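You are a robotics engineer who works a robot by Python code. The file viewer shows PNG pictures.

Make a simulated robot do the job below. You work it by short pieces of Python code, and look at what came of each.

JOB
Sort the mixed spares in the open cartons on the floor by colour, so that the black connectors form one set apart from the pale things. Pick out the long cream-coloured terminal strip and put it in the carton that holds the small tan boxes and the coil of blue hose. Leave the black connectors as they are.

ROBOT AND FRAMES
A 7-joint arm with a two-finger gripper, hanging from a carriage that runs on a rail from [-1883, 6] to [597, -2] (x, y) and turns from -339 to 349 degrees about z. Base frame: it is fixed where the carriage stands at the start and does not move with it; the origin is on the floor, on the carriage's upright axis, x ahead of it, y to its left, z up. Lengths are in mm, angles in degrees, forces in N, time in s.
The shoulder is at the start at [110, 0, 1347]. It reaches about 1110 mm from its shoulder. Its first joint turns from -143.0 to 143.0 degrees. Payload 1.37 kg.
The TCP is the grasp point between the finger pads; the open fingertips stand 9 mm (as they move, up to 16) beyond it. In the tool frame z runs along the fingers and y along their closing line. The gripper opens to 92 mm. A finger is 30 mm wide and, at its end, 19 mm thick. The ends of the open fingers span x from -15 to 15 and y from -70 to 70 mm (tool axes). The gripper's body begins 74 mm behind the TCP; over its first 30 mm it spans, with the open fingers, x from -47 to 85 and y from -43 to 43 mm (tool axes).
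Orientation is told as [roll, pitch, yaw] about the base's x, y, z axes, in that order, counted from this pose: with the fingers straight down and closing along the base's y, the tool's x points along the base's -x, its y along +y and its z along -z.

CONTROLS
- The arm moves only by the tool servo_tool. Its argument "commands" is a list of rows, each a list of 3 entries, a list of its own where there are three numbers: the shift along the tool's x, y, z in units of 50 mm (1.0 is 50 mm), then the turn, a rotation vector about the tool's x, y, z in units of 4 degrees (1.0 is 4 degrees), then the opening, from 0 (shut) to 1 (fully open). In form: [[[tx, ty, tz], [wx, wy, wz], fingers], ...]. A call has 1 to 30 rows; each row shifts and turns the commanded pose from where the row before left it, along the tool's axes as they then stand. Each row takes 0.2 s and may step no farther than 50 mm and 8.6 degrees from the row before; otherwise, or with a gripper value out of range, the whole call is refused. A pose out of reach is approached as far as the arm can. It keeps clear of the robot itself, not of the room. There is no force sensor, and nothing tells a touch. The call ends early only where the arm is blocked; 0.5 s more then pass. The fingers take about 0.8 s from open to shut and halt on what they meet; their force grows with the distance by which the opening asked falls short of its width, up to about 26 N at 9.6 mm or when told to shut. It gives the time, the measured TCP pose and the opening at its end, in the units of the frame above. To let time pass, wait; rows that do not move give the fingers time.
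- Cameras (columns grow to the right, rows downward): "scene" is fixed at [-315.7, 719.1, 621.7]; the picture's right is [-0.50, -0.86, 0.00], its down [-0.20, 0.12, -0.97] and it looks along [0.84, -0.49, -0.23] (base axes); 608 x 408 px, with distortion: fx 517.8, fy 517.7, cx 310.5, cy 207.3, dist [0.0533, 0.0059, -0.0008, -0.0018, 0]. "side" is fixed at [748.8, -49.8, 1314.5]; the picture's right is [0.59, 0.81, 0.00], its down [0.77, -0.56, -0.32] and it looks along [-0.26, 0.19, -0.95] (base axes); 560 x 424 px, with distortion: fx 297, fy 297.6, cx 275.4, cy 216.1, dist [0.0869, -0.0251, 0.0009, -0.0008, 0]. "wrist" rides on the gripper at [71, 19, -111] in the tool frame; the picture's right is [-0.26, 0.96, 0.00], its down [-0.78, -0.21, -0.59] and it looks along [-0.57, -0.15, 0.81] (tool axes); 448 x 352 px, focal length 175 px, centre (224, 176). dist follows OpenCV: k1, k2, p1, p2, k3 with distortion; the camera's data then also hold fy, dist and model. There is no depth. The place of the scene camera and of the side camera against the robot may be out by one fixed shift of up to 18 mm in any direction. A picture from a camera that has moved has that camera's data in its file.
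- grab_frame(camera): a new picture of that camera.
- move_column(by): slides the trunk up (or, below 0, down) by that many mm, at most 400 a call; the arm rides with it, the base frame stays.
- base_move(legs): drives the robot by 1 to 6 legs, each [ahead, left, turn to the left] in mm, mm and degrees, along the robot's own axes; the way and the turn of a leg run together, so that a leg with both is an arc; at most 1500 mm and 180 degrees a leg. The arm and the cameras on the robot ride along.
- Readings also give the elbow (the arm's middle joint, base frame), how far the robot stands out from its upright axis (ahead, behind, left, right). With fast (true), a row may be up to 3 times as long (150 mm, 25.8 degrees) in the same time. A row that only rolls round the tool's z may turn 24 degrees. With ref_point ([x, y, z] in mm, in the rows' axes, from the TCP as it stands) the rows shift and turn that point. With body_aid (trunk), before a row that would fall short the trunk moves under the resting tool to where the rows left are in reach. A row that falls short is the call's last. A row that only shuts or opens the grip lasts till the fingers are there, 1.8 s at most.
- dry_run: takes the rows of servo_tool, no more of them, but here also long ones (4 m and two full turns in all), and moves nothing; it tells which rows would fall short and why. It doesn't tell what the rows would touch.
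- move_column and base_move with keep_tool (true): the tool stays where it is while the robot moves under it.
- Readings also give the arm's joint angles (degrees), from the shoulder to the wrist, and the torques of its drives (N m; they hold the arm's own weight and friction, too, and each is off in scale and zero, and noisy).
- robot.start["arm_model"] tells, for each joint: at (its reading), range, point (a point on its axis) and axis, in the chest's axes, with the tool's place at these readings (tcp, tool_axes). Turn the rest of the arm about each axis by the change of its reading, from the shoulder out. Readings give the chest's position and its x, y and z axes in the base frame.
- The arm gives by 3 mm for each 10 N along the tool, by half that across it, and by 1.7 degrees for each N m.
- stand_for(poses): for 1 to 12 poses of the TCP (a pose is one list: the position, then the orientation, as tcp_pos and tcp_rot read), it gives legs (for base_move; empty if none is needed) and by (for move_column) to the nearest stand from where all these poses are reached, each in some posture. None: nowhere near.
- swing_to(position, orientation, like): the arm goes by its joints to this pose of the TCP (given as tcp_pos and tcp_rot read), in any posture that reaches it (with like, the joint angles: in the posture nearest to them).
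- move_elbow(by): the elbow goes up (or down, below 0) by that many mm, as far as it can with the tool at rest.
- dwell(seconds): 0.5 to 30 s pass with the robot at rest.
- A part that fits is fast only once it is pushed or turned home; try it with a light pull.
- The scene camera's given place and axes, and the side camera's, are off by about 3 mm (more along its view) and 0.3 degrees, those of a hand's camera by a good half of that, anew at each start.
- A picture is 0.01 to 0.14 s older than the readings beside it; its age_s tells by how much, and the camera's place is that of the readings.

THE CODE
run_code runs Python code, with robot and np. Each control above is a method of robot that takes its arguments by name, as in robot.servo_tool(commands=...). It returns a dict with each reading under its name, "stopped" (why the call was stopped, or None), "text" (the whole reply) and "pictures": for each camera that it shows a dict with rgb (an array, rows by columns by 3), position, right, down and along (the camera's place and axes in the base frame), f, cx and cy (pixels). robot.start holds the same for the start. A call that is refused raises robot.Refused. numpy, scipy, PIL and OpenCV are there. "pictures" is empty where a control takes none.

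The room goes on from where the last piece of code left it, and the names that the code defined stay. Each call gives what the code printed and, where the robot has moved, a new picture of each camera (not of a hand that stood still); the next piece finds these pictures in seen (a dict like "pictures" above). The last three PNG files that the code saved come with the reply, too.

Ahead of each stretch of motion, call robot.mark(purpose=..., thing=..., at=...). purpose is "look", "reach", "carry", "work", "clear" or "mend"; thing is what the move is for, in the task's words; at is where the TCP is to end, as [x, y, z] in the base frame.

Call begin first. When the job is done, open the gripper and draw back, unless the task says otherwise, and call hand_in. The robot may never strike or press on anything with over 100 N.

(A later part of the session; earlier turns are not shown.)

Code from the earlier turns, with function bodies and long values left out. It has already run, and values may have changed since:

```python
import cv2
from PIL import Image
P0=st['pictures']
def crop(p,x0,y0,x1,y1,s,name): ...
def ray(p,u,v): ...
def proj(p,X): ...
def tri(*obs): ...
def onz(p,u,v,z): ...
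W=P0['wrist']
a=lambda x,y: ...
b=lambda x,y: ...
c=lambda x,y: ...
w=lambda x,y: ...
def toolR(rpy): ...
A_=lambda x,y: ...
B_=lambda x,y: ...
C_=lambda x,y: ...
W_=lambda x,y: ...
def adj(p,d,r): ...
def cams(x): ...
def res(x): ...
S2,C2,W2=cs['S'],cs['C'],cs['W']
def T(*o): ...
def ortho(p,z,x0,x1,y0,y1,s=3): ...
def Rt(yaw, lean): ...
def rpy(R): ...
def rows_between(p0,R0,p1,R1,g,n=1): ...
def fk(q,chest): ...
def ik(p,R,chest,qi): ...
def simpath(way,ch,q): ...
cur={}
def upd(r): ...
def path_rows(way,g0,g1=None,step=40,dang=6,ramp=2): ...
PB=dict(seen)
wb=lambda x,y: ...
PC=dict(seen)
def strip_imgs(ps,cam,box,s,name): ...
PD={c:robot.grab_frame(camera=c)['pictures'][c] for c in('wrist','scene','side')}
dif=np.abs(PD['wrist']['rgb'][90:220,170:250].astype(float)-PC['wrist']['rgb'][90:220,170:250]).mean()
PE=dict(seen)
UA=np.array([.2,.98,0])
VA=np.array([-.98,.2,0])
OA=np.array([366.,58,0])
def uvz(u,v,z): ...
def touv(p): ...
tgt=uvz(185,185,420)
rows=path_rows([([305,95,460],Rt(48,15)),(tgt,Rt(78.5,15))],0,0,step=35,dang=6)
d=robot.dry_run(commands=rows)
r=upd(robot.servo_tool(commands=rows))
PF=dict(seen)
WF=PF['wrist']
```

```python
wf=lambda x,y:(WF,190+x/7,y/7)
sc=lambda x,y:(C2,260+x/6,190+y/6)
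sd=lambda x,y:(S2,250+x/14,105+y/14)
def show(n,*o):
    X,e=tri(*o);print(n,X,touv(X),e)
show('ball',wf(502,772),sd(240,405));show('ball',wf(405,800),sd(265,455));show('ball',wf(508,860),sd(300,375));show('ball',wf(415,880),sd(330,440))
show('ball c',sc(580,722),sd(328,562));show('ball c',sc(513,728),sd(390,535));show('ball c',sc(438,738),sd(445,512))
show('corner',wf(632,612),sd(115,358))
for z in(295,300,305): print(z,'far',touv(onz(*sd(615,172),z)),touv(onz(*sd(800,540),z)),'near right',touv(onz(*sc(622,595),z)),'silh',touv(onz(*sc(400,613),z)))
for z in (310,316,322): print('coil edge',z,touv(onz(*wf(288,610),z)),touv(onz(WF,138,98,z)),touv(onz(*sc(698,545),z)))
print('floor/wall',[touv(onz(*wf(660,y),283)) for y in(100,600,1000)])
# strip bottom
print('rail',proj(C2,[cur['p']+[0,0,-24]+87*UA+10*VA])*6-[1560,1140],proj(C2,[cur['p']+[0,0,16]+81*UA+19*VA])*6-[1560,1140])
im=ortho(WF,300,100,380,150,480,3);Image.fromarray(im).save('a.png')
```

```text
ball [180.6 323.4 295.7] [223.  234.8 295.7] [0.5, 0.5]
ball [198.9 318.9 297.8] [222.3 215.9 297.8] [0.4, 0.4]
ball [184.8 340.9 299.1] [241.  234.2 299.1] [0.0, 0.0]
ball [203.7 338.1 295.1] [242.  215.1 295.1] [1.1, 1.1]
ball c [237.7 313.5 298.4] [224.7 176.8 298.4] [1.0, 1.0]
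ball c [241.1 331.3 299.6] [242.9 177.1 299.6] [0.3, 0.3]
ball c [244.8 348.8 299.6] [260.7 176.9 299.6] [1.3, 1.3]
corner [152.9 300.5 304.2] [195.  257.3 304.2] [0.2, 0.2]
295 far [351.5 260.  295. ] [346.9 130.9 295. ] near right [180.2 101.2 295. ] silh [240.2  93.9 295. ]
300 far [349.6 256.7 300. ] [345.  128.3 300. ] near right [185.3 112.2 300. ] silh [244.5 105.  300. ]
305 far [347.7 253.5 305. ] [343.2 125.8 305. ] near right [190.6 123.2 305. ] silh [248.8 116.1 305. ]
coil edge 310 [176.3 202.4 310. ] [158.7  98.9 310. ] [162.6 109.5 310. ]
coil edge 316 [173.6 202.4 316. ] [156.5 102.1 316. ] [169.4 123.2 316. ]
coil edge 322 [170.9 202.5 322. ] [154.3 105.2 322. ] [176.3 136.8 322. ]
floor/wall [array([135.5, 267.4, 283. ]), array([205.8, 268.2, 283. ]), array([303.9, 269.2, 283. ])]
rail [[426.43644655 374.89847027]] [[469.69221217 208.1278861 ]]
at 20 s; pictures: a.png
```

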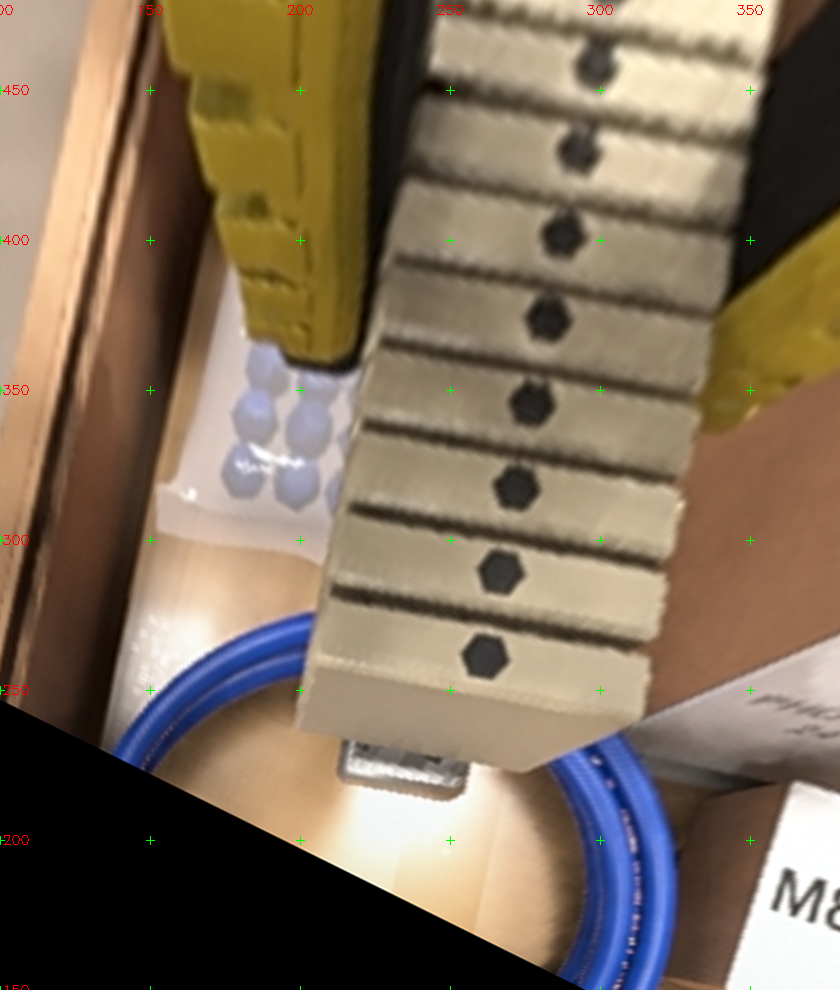

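```python
show('right near corner',(W2,712/8,22/8),sc(622,595))
tgt=uvz(260,190,352)
robot.mark(purpose='carry',thing='long cream-coloured terminal strip',at=[float(x) for x in uvz(260,190,340)])
rows=path_rows([(uvz(235,188,374),Rt(78.5,15)),(tgt,Rt(78.5,15))],0,0,step=22)
d=robot.dry_run(commands=rows);print(len(rows),d['text'])
assert 'would fall short' not in d['text']
r=upd(robot.servo_tool(commands=rows));print(tgt,touv(cur['p']),r['joint torques'])
PG={c:robot.grab_frame(camera=c)['pictures'][c] for c in('wrist','scene')}
crop(PG['scene'],260,170,470,330,6,'a.png');crop(PG['wrist'],60,0,380,260,3.5,'b.png')
```

```text
right near corner [280.7 280.1 303.8] [200.6 128.  303.8] [8.3, 8.3]
7 every row is in reach
{'stopped': None, 'time_s': 21.4, 'tcp_pos': [230.5, 348.9, 352.9], 'tcp_rot': [0.0, -14.8, 78.2], 'grip_width': 34.4, 'joint angles': [-56.4, 2.6, 3.4, 16.3, 14.3, -20.0, -28.2], 'robot x, y, heading': [-132.9, 1.2, -0.8]}
[231.8 350.8 352. ] [258.  191.  352.9] [-0.54, 13.25, 1.22, 7.31, 0.5, 0.5, -0.16]
at 22 s; pictures: scene, wrist, side, a.png, b.png
```

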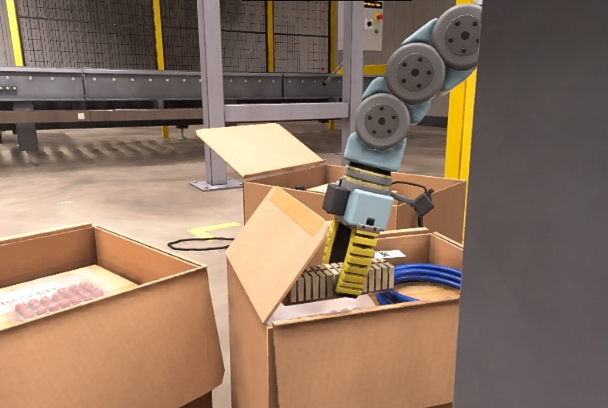

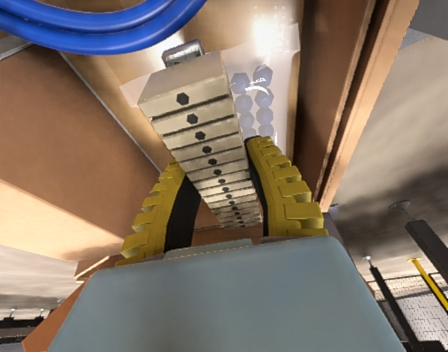

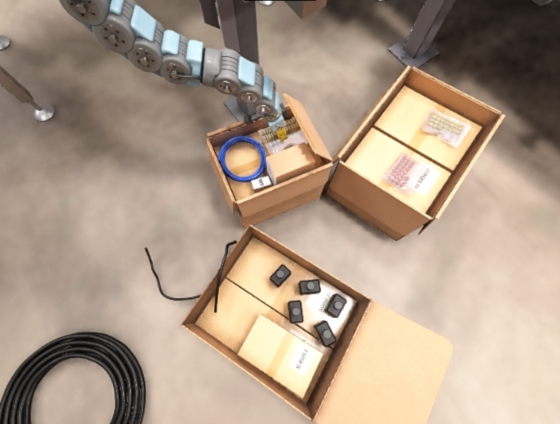

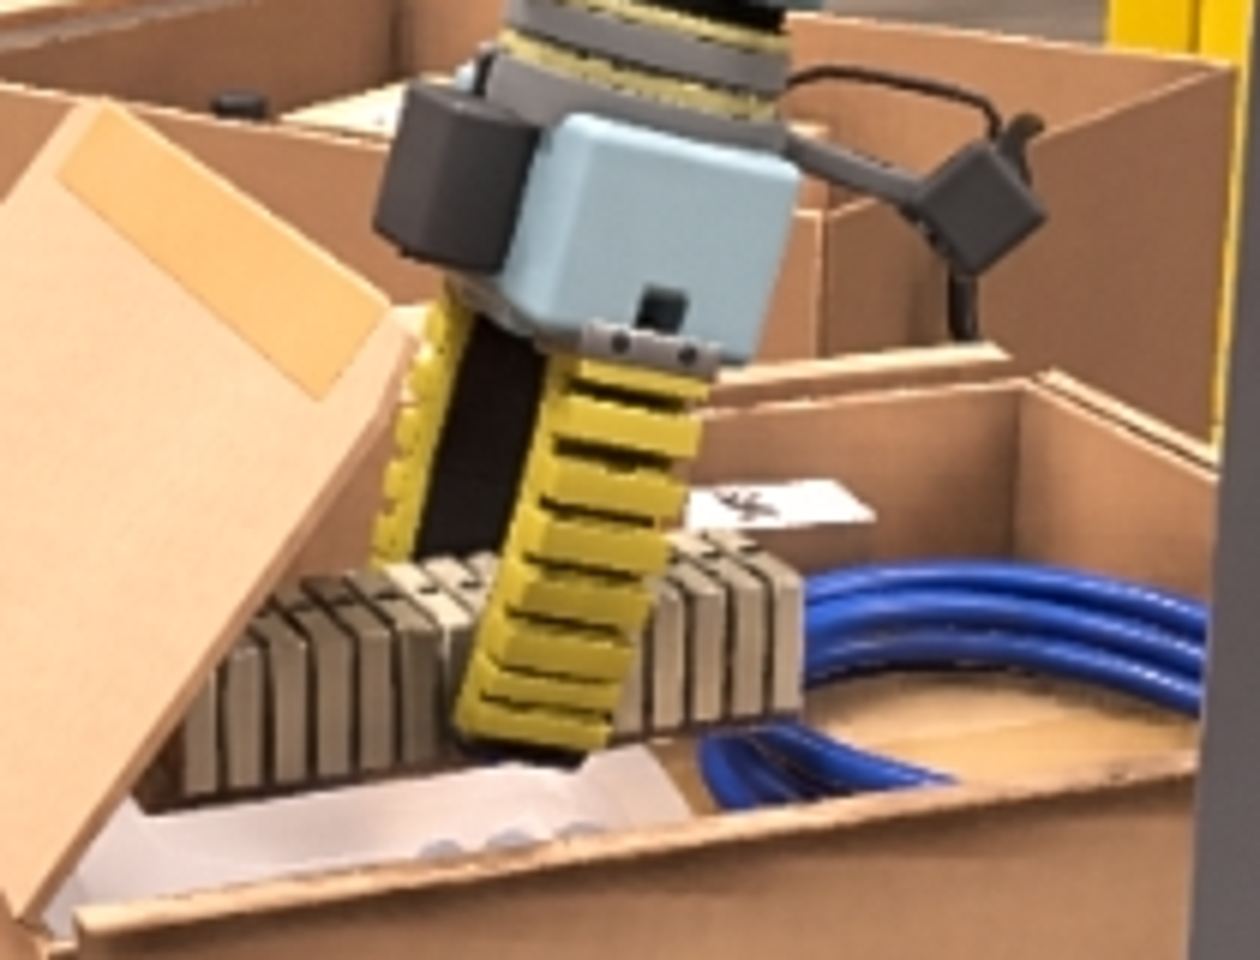

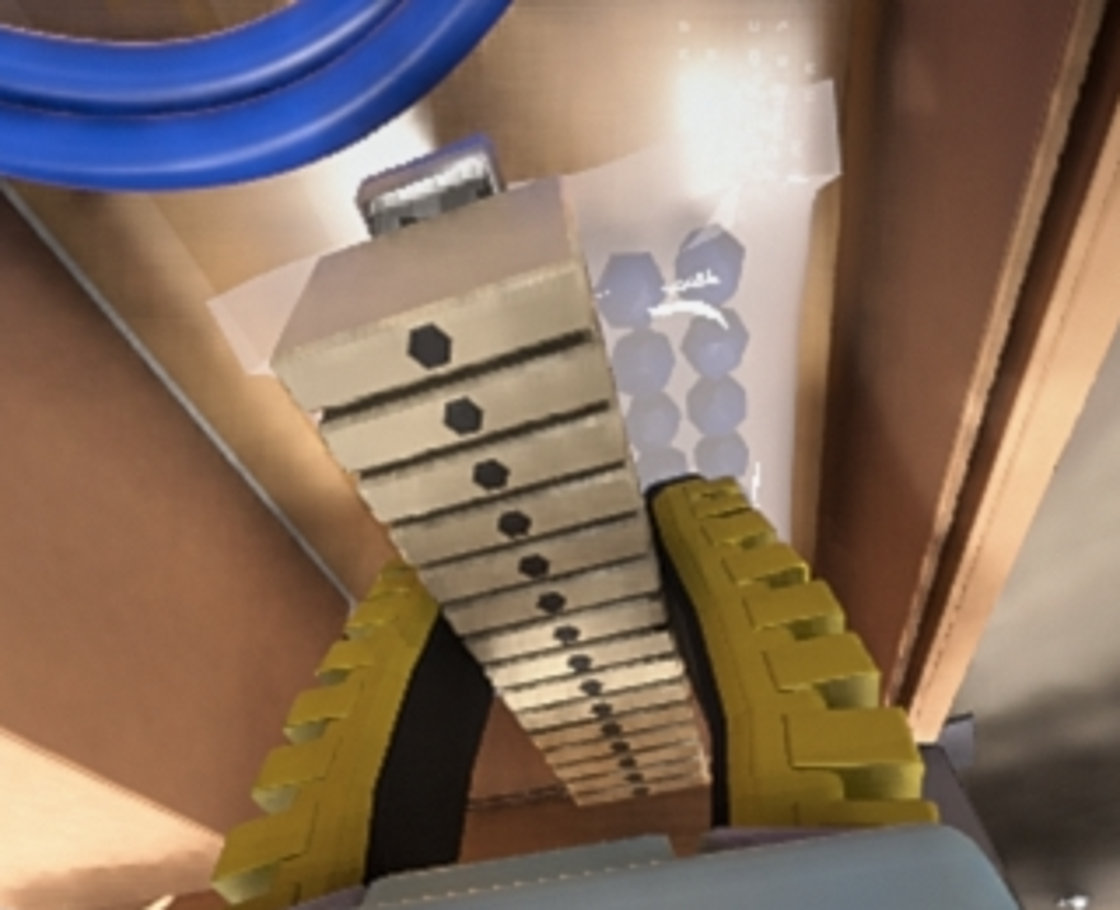

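```python
def shift(dw,g,n=2):
    d=cur['R'].T@np.array(dw,float)/50/n
    return [[[float(x) for x in d],[0,0,0],float(g)] for _ in range(n)]
p_before=cur['p'].copy()
r=upd(robot.servo_tool(commands=shift(2*UA+[0,0,-8],0)));print(touv(cur['p']),cur['p']-p_before,r['joint torques'])
PH={c:robot.grab_frame(camera=c)['pictures'][c] for c in('wrist','scene')}
crop(PH['scene'],260,170,470,330,6,'a.png');crop(PH['wrist'],60,0,380,260,3.5,'b.png')
```

```text
{'stopped': None, 'time_s': 22.4, 'tcp_pos': [232.8, 351.9, 345.3], 'tcp_rot': [-0.1, -14.9, 78.1], 'grip_width': 34.4, 'joint angles': [-56.6, 3.1, 3.2, 15.3, 14.4, -19.1, -28.9], 'robot x, y, heading': [-132.9, 1.2, -0.8]}
[261.4 189.3 345.3] [ 2.3  3.  -7.6] [-0.96, 14.37, 1.12, 8.74, 0.47, 0.63, -0.14]
at 22 s; pictures: scene, wrist, side, a.png, b.png
```

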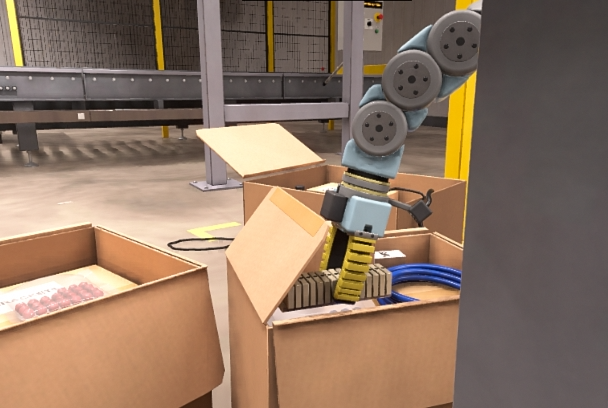

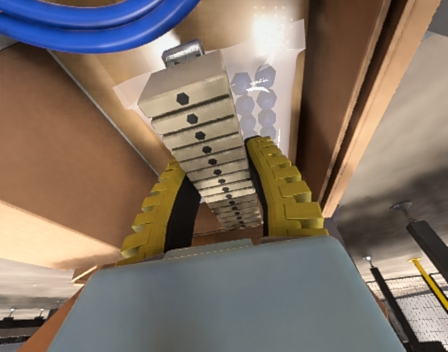

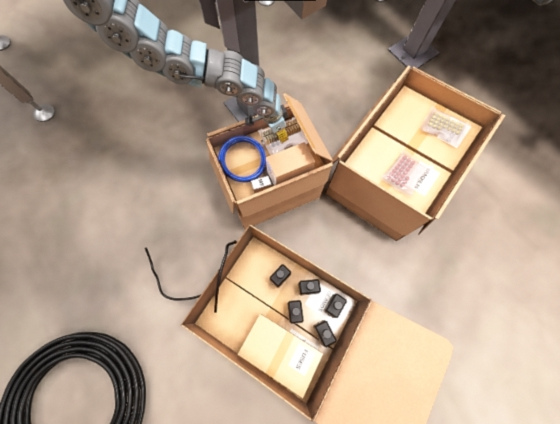

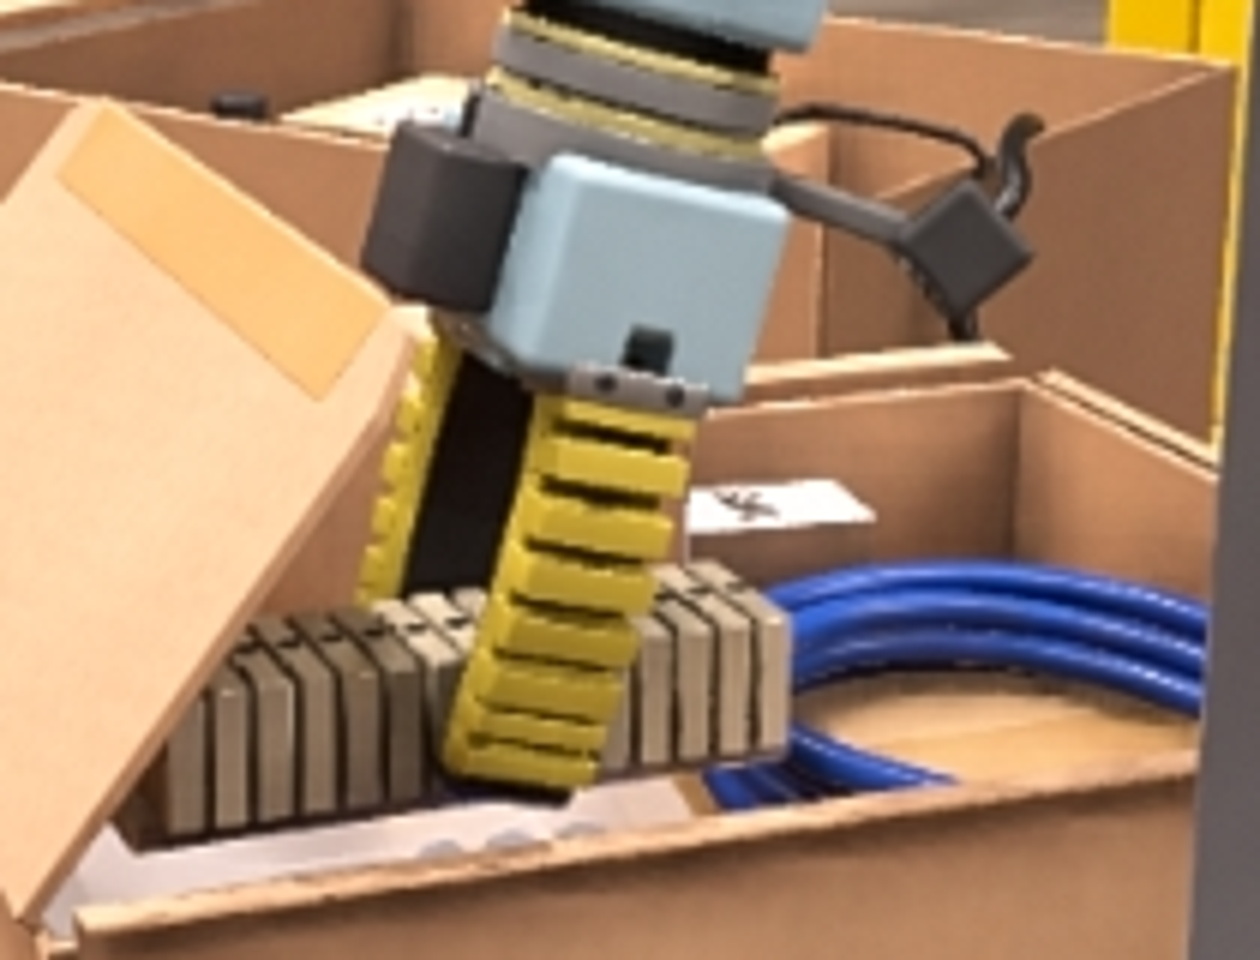

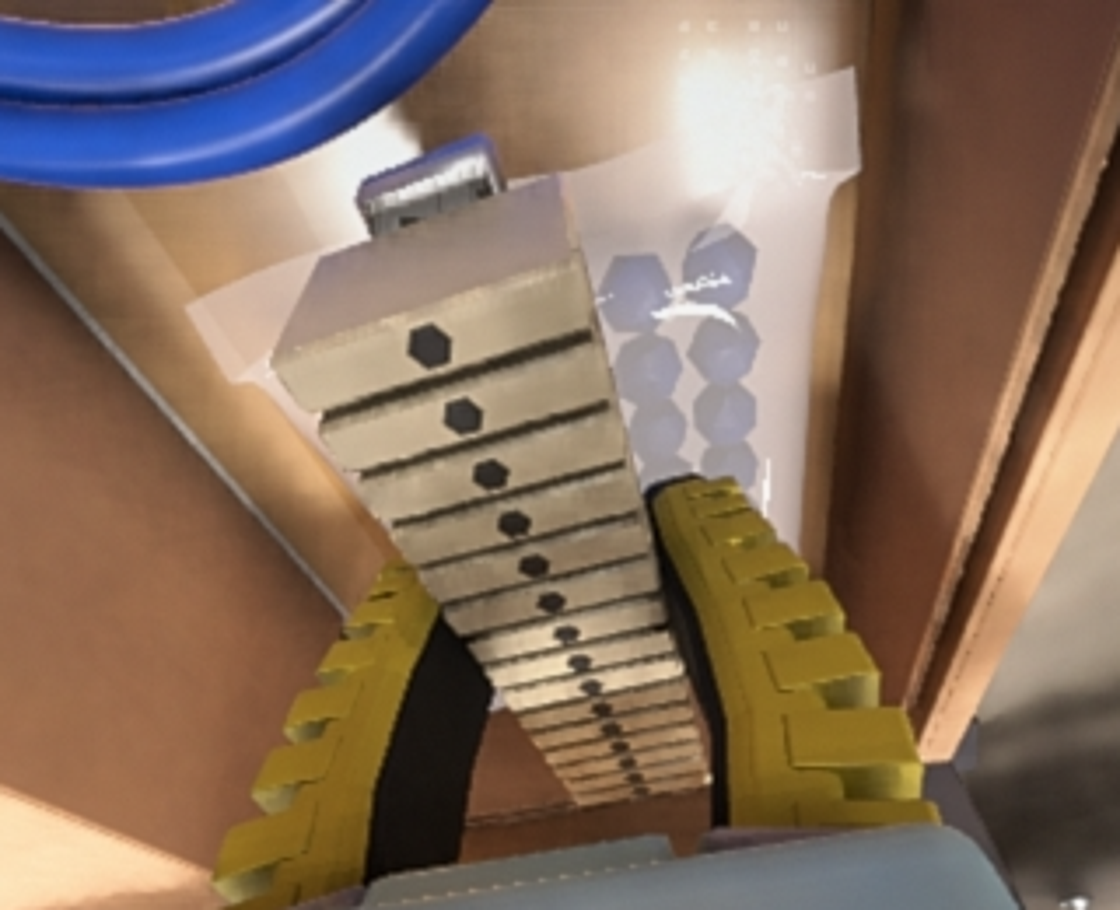

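```python
wh=lambda x,y:(PH['wrist'],60+x/3.5,y/3.5)
wg=lambda x,y:(PG['wrist'],60+x/3.5,y/3.5)
show('L corner',wf(632,612),wh(855,68),sd(115,358));show('L corner',wf(632,612),wh(855,68))
show('L corner2',wf(648,690),wh(860,170))
show('R corner',wh(188,307),sc(622,595));show('R corner2',wh(230,380),sc(550,606))
show('ball',wf(502,772),wh(720,265),sd(240,405));show('ball',wf(405,800),wh(637,292),sd(265,455))
show('ball',wf(508,860),wh(723,347),sd(300,375))
for z in (275,280,285,290): print(z,touv(onz(*wh(0,215),z)),touv(onz(*wh(345,615),z)))
for z in (310,316,322): print(z,[touv(onz(*wh(x,y),z)) for x,y in((100,187),(250,170),(400,105),(490,0))])
```

```text
L corner [152.4 303.  302.1] [197.4 258.3 302.1] [0.9, 2.9, 2.1]
L corner [150.  309.6 289.7] [203.4 262.  289.7] [0.7, 0.7]
L corner2 [149.6 328.5 285.2] [221.8 266.2 285.2] [0.7, 0.7]
R corner [272.8 279.  311.9] [197.9 135.5 311.9] [1.7, 1.7]
R corner2 [281.2 294.2 308.6] [214.5 130.3 308.6] [0.9, 0.9]
ball [181.  324.7 296.5] [224.4 234.6 296.5] [1.1, 2.9, 1.9]
ball [198.9 320.5 298. ] [223.8 216.3 298. ] [1.1, 3.0, 2.0]
ball [185.5 341.2 300.6] [241.4 233.5 300.6] [1.2, 1.9, 0.8]
275 [182.1  87.5 275. ] [325.2  84.4 275. ]
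280 [181.6  91.4 280. ] [320.3  88.4 280. ]
285 [181.1  95.1 285. ] [315.2  92.3 285. ]
290 [180.6  99.  290. ] [310.2  96.3 290. ]
310 [array([179.6, 133.1, 310. ]), array([184.3, 157.9, 310. ]), array([183.3, 185.2, 310. ]), array([176.1, 202.9, 310. ])]
316 [array([179. , 136.9, 316. ]), array([183.4, 160.3, 316. ]), array([182.4, 186.5, 316. ]), array([175.5, 203.2, 316. ])]
322 [array([178.3, 140.5, 322. ]), array([182.5, 162.9, 322. ]), array([181.6, 187.6, 322. ]), array([175.1, 203.6, 322. ])]
at 22 s; pictures: none, as the robot has not moved
```

```python
p_before=cur['p'].copy()
r=upd(robot.servo_tool(commands=shift(2*UA+[0,0,-8],0)));print(touv(cur['p']),cur['p']-p_before,r['joint torques'])
PI={c:robot.grab_frame(camera=c)['pictures'][c] for c in('wrist','scene')}
crop(PI['scene'],260,170,470,330,6,'a.png');crop(PI['wrist'],60,0,380,260,3.5,'b.png')
```

```text
{'stopped': None, 'time_s': 23.3, 'tcp_pos': [231.4, 352.8, 336.6], 'tcp_rot': [-0.1, -14.8, 78.1], 'grip_width': 34.4, 'joint angles': [-56.7, 3.6, 3.1, 14.3, 14.4, -18.3, -29.4], 'robot x, y, heading': [-132.9, 1.2, -0.8]}
[262.  190.9 336.6] [-1.4  0.9 -8.7] [-0.96, 13.23, 1.4, 6.79, 0.28, 0.45, -0.1]
at 23 s; pictures: scene, wrist, side, a.png, b.png
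```

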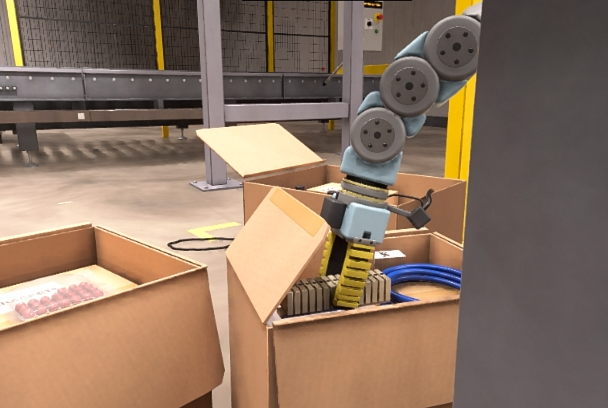

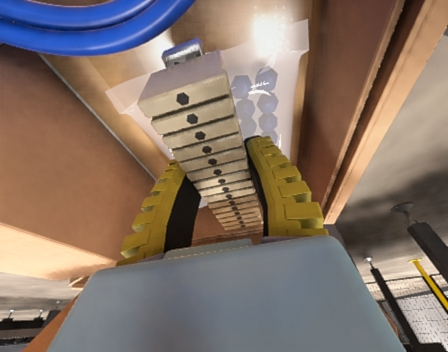

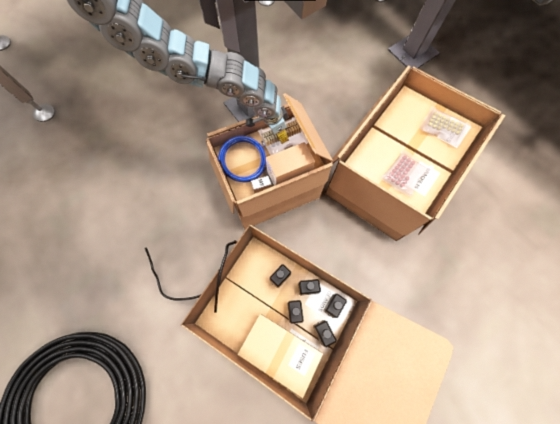

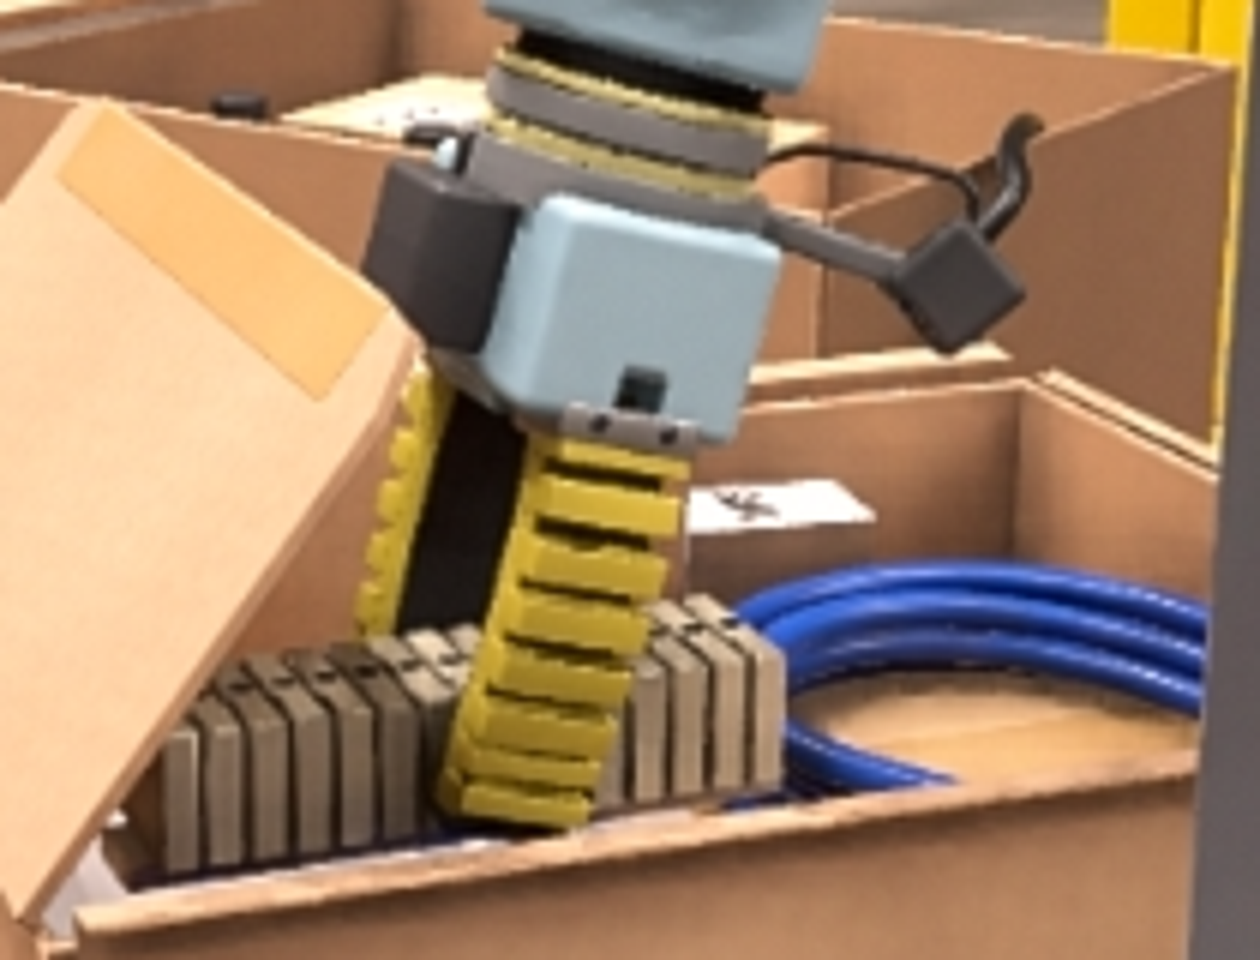

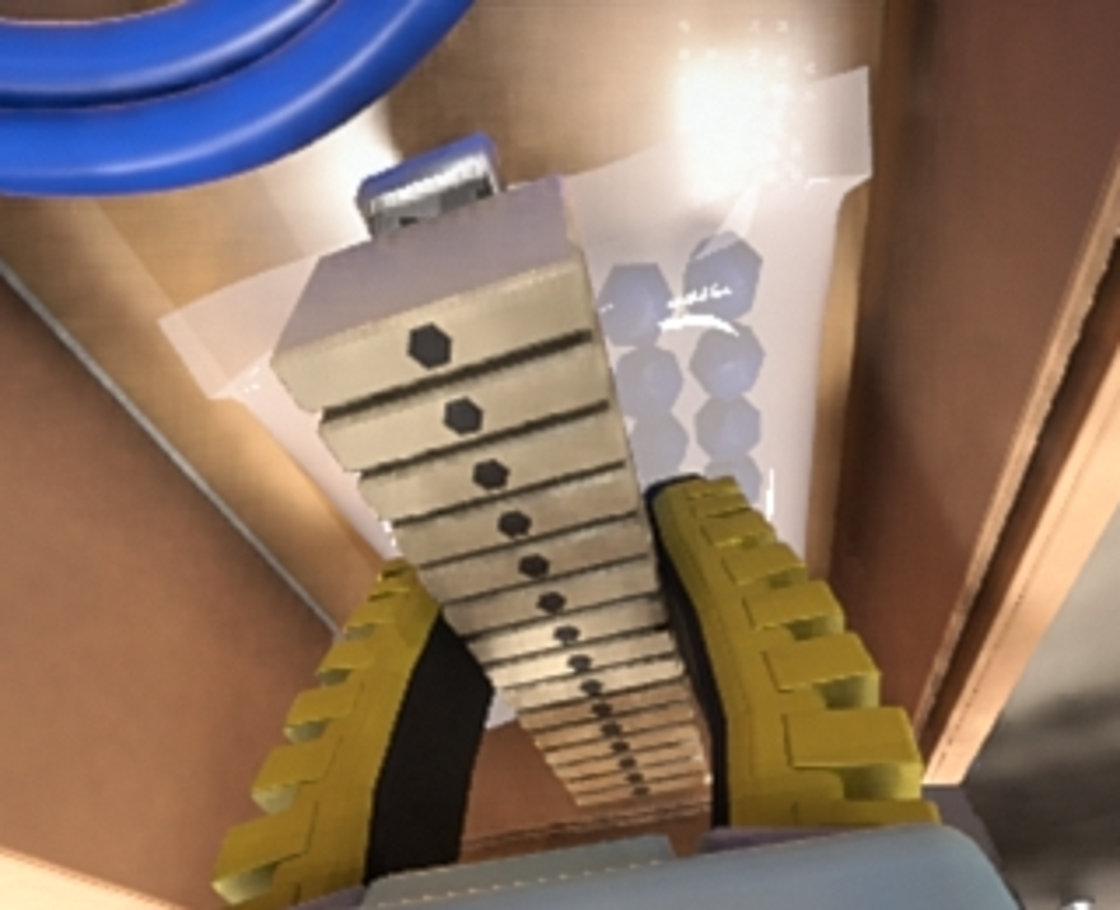

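```python
p_before=cur['p'].copy()
r=upd(robot.servo_tool(commands=shift(1*UA+[0,0,-8],0)));print(touv(cur['p']),cur['p']-p_before,r['joint torques'])
PJ={c:robot.grab_frame(camera=c)['pictures'][c] for c in('wrist','scene')}
crop(PJ['scene'],260,170,470,330,6,'a.png');crop(PJ['wrist'],60,0,380,260,3.5,'b.png')
```

```text
{'stopped': None, 'time_s': 24.2, 'tcp_pos': [233.2, 354.8, 330.8], 'tcp_rot': [-0.1, -14.8, 78.1], 'grip_width': 34.4, 'joint angles': [-56.8, 4.0, 3.0, 13.5, 14.5, -17.6, -29.9], 'robot x, y, heading': [-132.9, 1.2, -0.8]}
[264.3 189.5 330.8] [ 1.8  2.  -5.8] [-0.65, 9.15, 1.28, 2.63, 0.35, -0.45, -0.15]
at 24 s; pictures: scene, wrist, side, a.png, b.png
```

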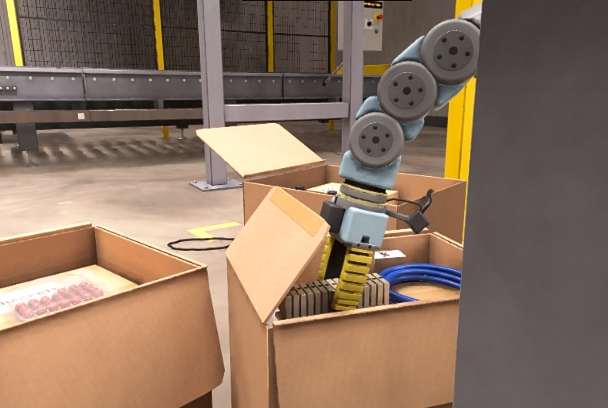

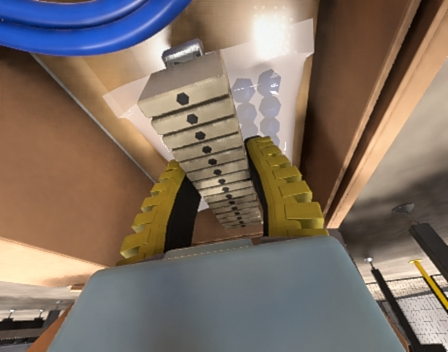

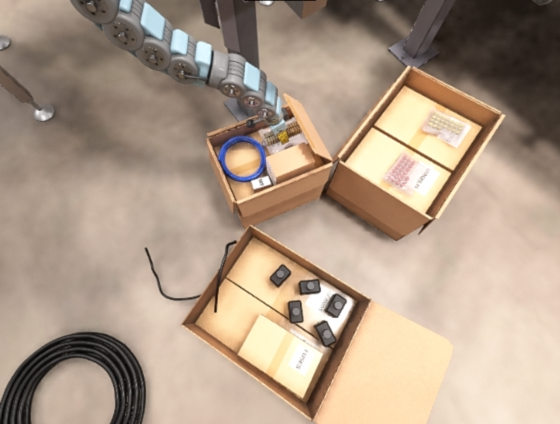

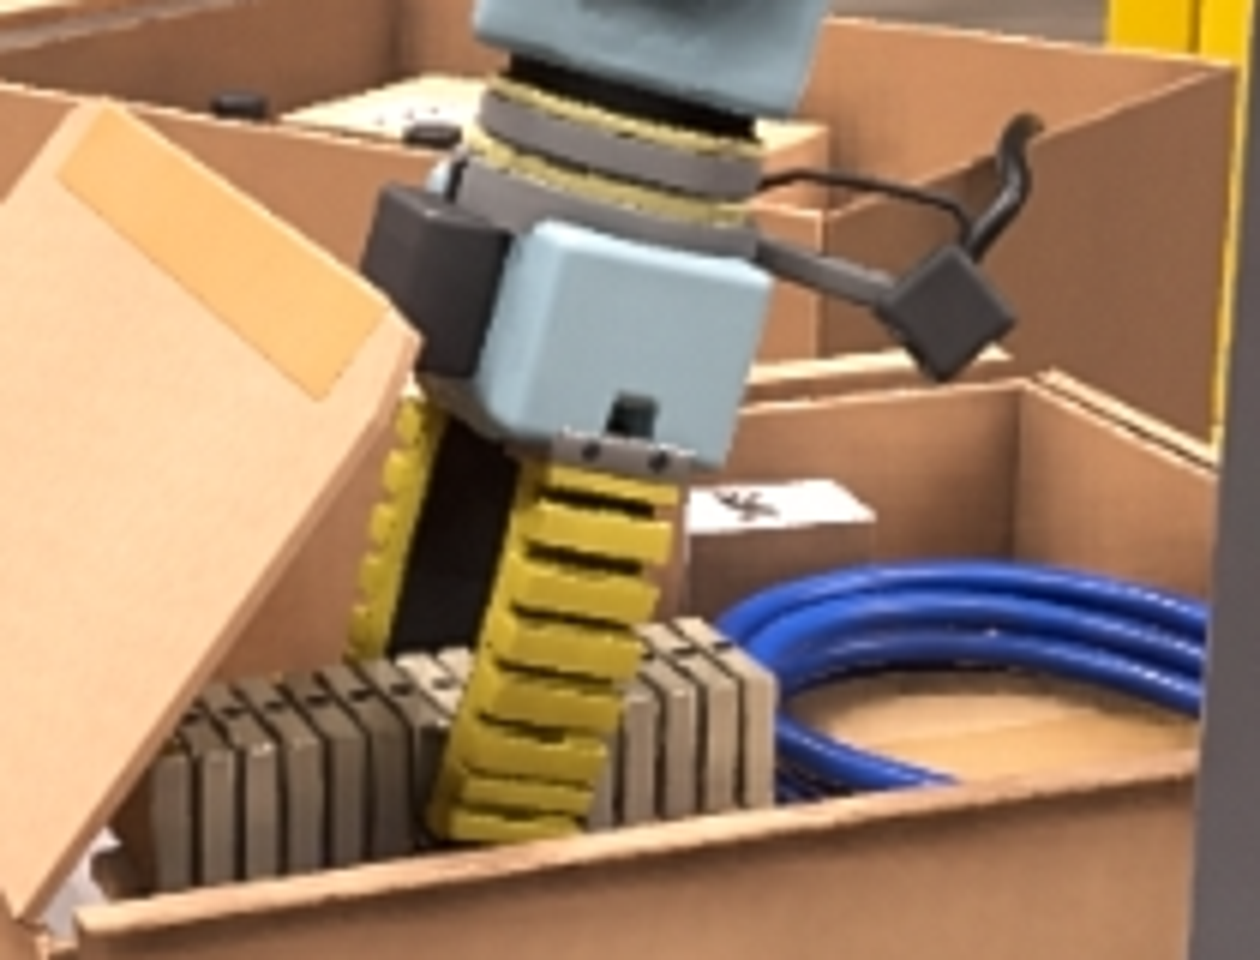

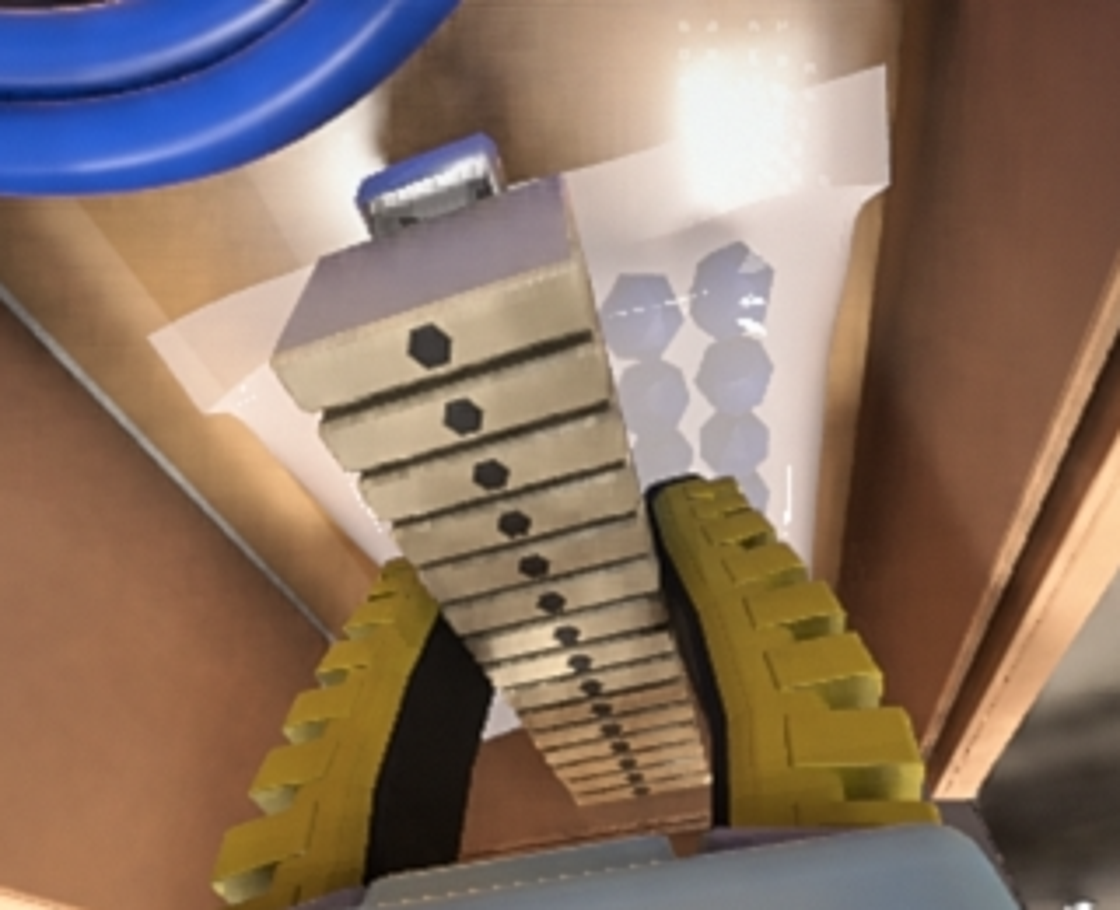

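```python
end=uvz(195,190,480)
robot.mark(purpose='clear',thing='long cream-coloured terminal strip',at=[float(x) for x in end])
r=upd(robot.servo_tool(commands=[[[0,0,0],[0,0,0],.68]]))
rows=path_rows([(uvz(245,190,375),Rt(78.2,15)),(end,Rt(78.2,15))],.68,.68,step=32)
for i,row in enumerate(rows):
    if i>=3: row[2]=min(1.0,.68+.11*(i-2))
d=robot.dry_run(commands=rows);print(len(rows),d['text'],[x[2] for x in rows])
assert 'would fall short' not in d['text'] and r['grip_width']>55
r=upd(robot.servo_tool(commands=rows))
PK={c:robot.grab_frame(camera=c)['pictures'][c] for c in('wrist','scene','side')}
crop(PK['scene'],260,170,470,330,6,'a.png');crop(PK['wrist'],60,0,380,260,3.5,'b.png')
strip_imgs([P0,PK],'side',(110,90,380,424),3,'c.png')
```

```text
{'stopped': None, 'time_s': 24.9, 'tcp_pos': [232.4, 354.8, 329.2], 'tcp_rot': [-0.1, -14.8, 78.1], 'grip_width': 63.2, 'joint angles': [-56.8, 4.0, 3.0, 13.4, 14.5, -17.5, -30.1], 'robot x, y, heading': [-132.9, 1.2, -0.8]}
8 every row is in reach [0.68, 0.68, 0.68, 0.79, 0.9, 1.0, 1.0, 1.0]
{'stopped': None, 'time_s': 27.0, 'tcp_pos': [217.3, 286.0, 478.6], 'tcp_rot': [0.2, -15.5, 78.3], 'grip_width': 91.6, 'joint angles': [-48.0, -3.4, 6.6, 28.6, 20.2, -29.9, -24.7], 'robot x, y, heading': [-132.9, 1.2, -0.8]}
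at 27 s; pictures: scene, wrist, side, a.png, b.png, c.png
```

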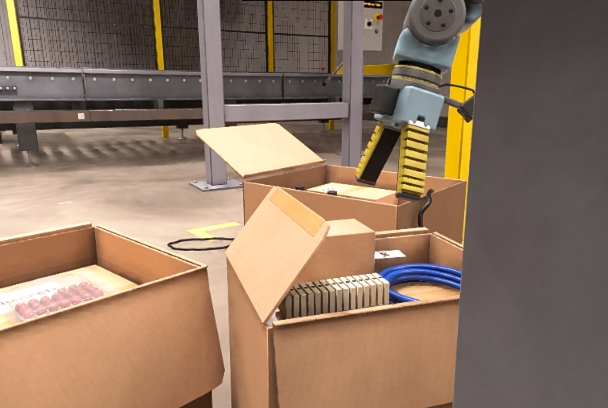

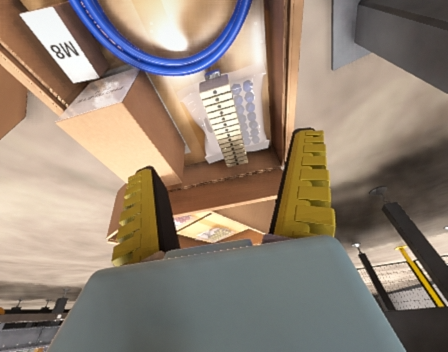

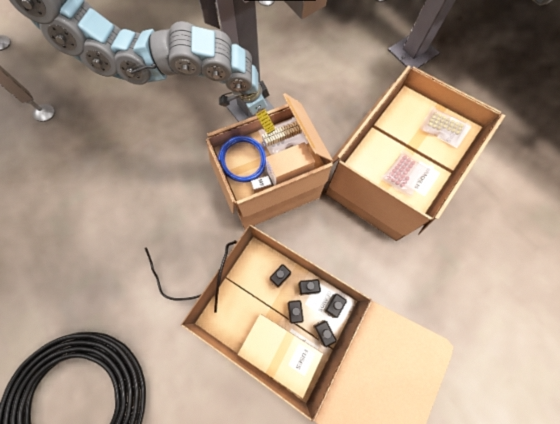

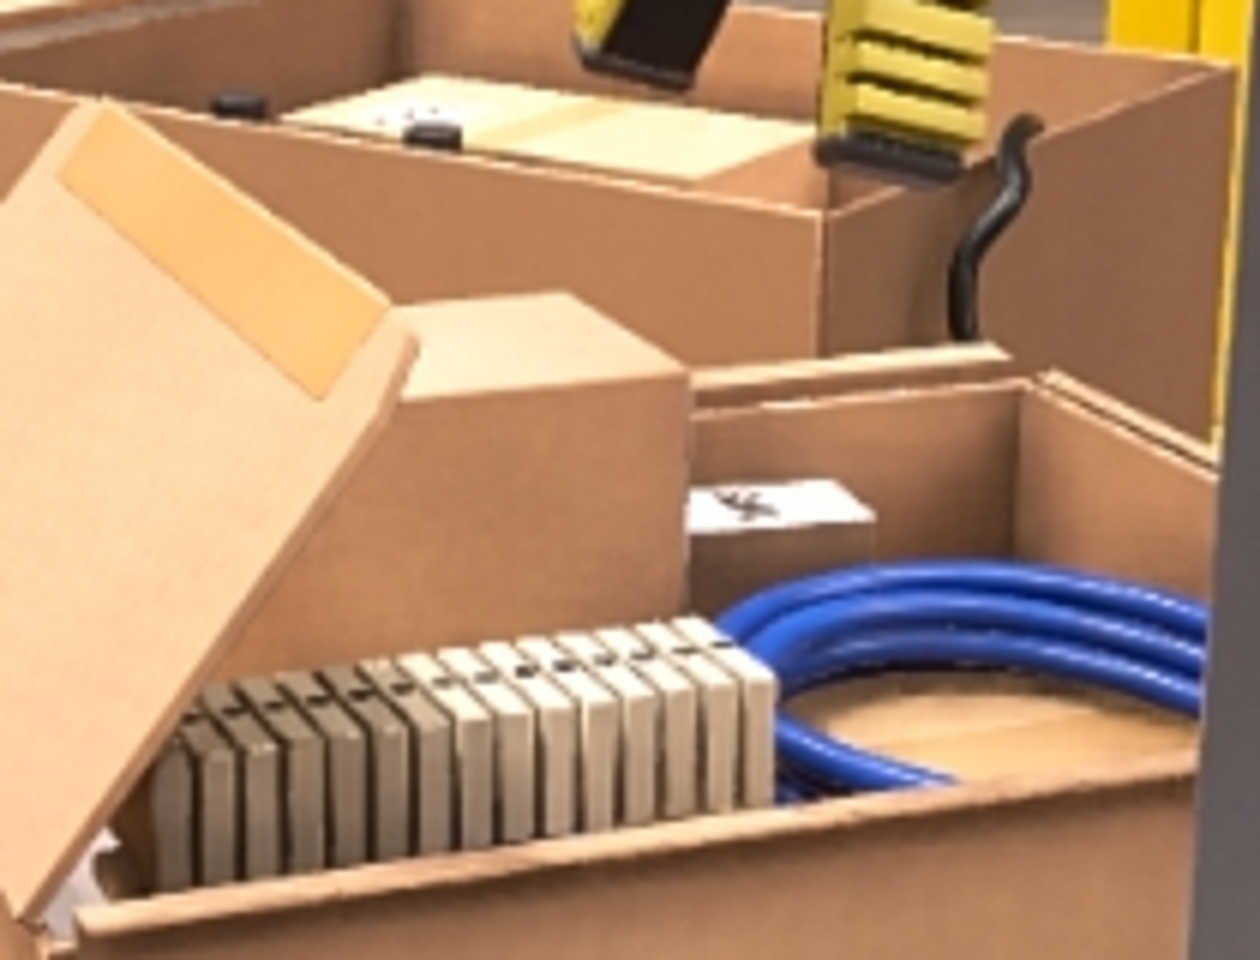

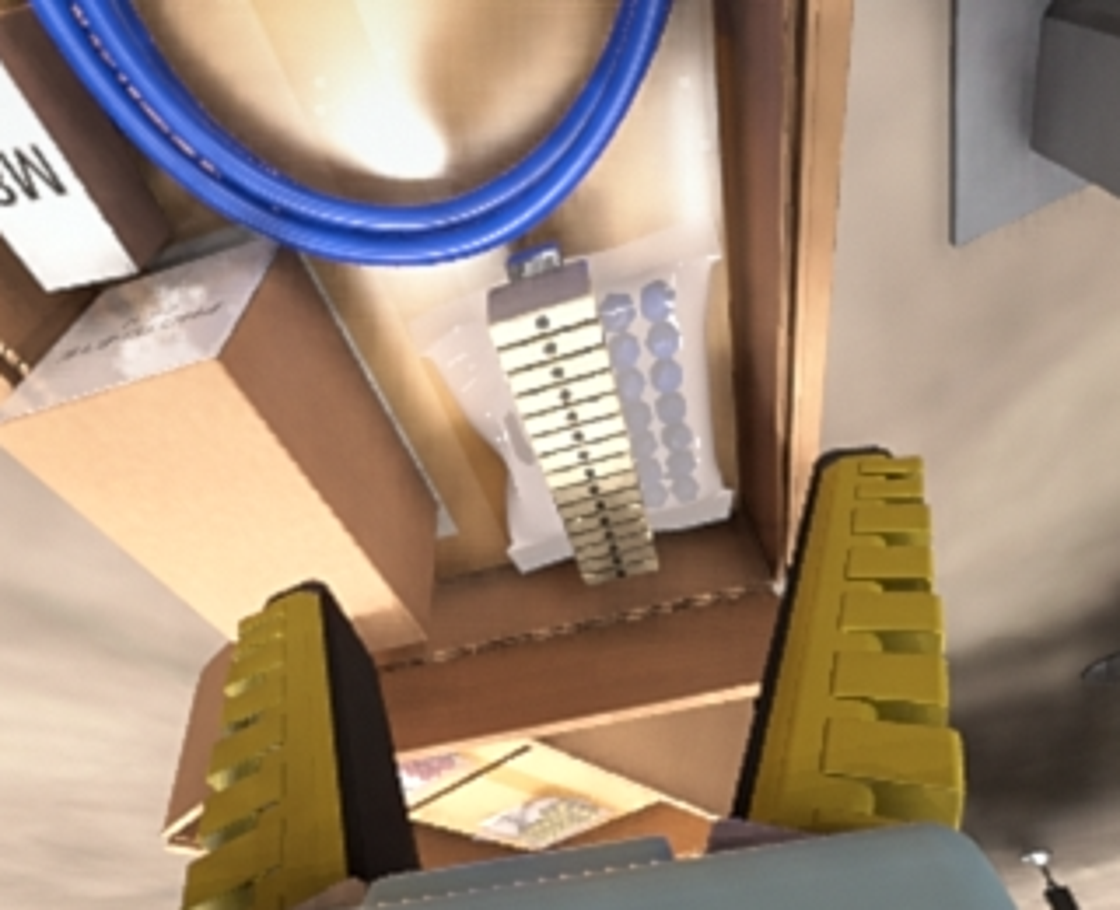

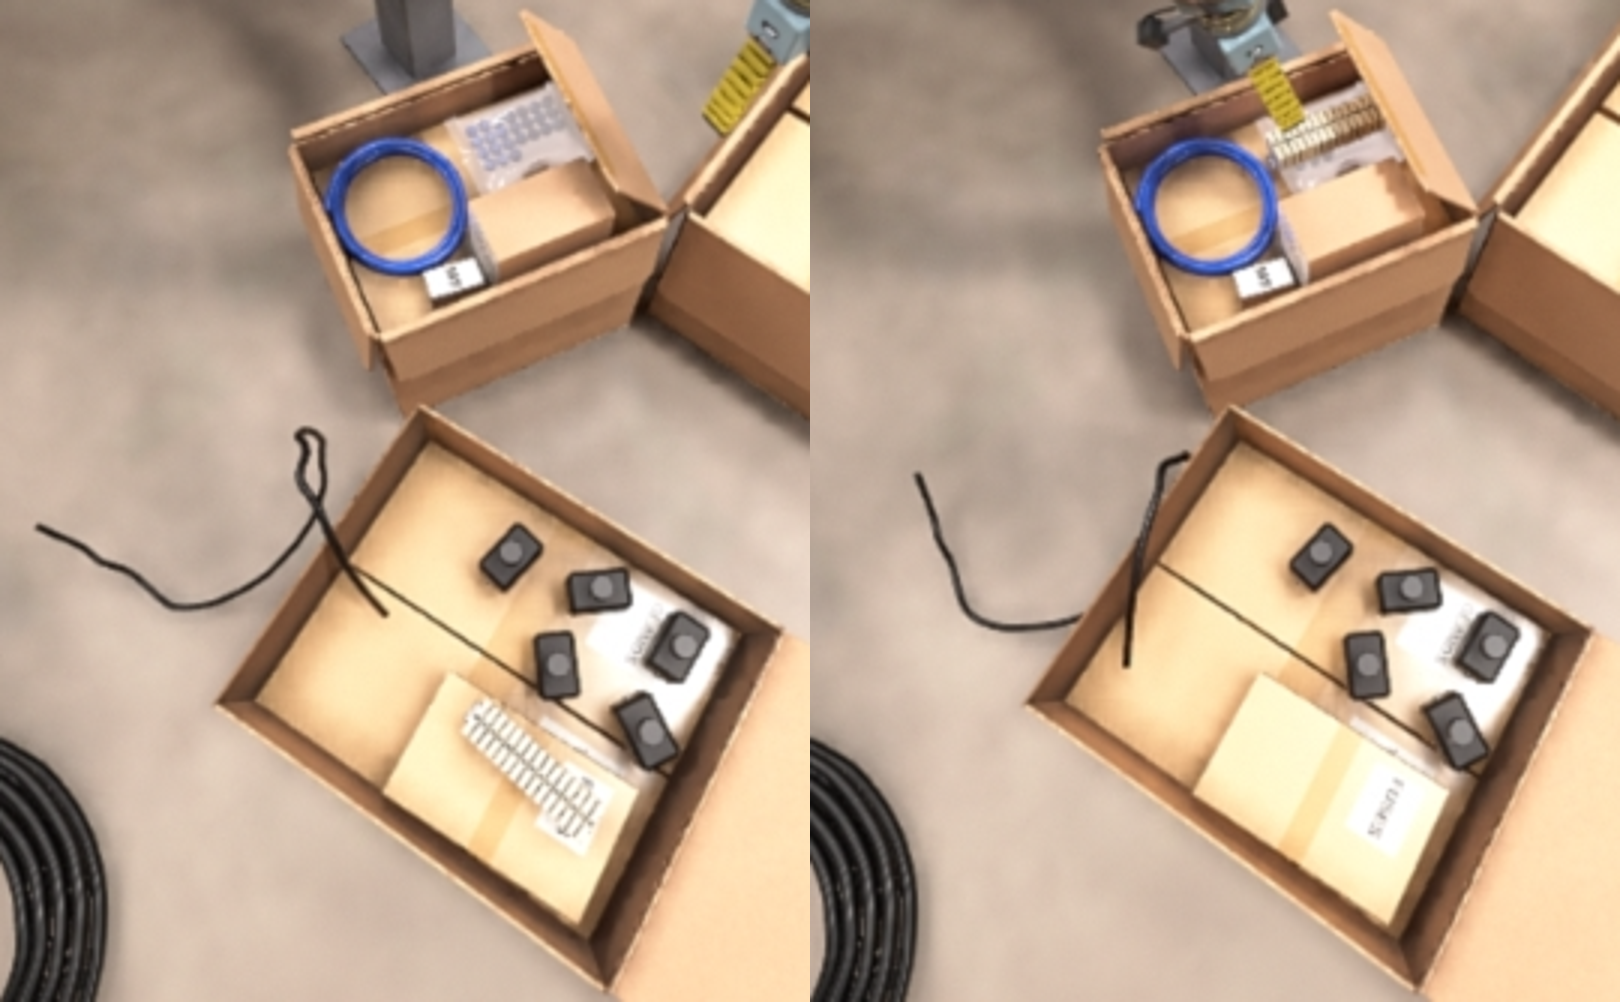

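```python
strip_imgs([P0,PK],'side',(110,220,260,330),6,'a.png')
ims=[np.array(Image.fromarray(W['rgb']).crop((0,90,110,220)).resize((770,910),Image.BICUBIC))]
Image.fromarray(ims[0]).save('b.png')
crop(PE['wrist'],30,0,330,200,4,'c.png')
X,e=tri((S2,238.8,295),(W2,64.5,188.2));print('in-carton end at start',X,e)
print('filler z',tri((S2,170+283/5,210+338/5),(W2,186/4,675/4)))
print('floor end',onz(S2,122,265,5),onz(S2,146,247.5,5))
print('floor bend',onz(S2,168,292,5),onz(S2,165,296,5))
# source carton unchanged?
for nm,Pn in(('PB',PB),('PC',PC),('PK',PK)):
    g0=cv2.cvtColor(P0['side']['rgb'],cv2.COLOR_RGB2GRAY).astype('f4');g1=cv2.cvtColor(Pn['side']['rgb'],cv2.COLOR_RGB2GRAY).astype('f4')
    print(nm,'connectors shift px',np.round(cv2.phaseCorrelate(g0[255:320,300:380].copy(),g1[255:320,300:380].copy())[0],2),'cable end',np.round(cv2.phaseCorrelate(g0[255:285,112:142].copy(),g1[255:285,112:142].copy())[0],2))
```

```text
in-carton end at start [ 620.4 -109.3  264.6] [0.1, 0.1]
filler z (array([ 546.2, -111.8,  257.4]), [0.1, 0.1])
floor end [ 188.2 -454.7    5. ] [ 179.6 -338.5    5. ]
floor bend [ 402.5 -354.9    5. ] [ 409.3 -372.5    5. ]
PB connectors shift px [-0.   -0.01] cable end [0.22 0.02]
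PC connectors shift px [-0.   -0.01] cable end [1.7  9.52]
PK connectors shift px [-0.01  0.  ] cable end [2.22 8.19]
at 27 s; pictures: a.png, b.png, c.png
```

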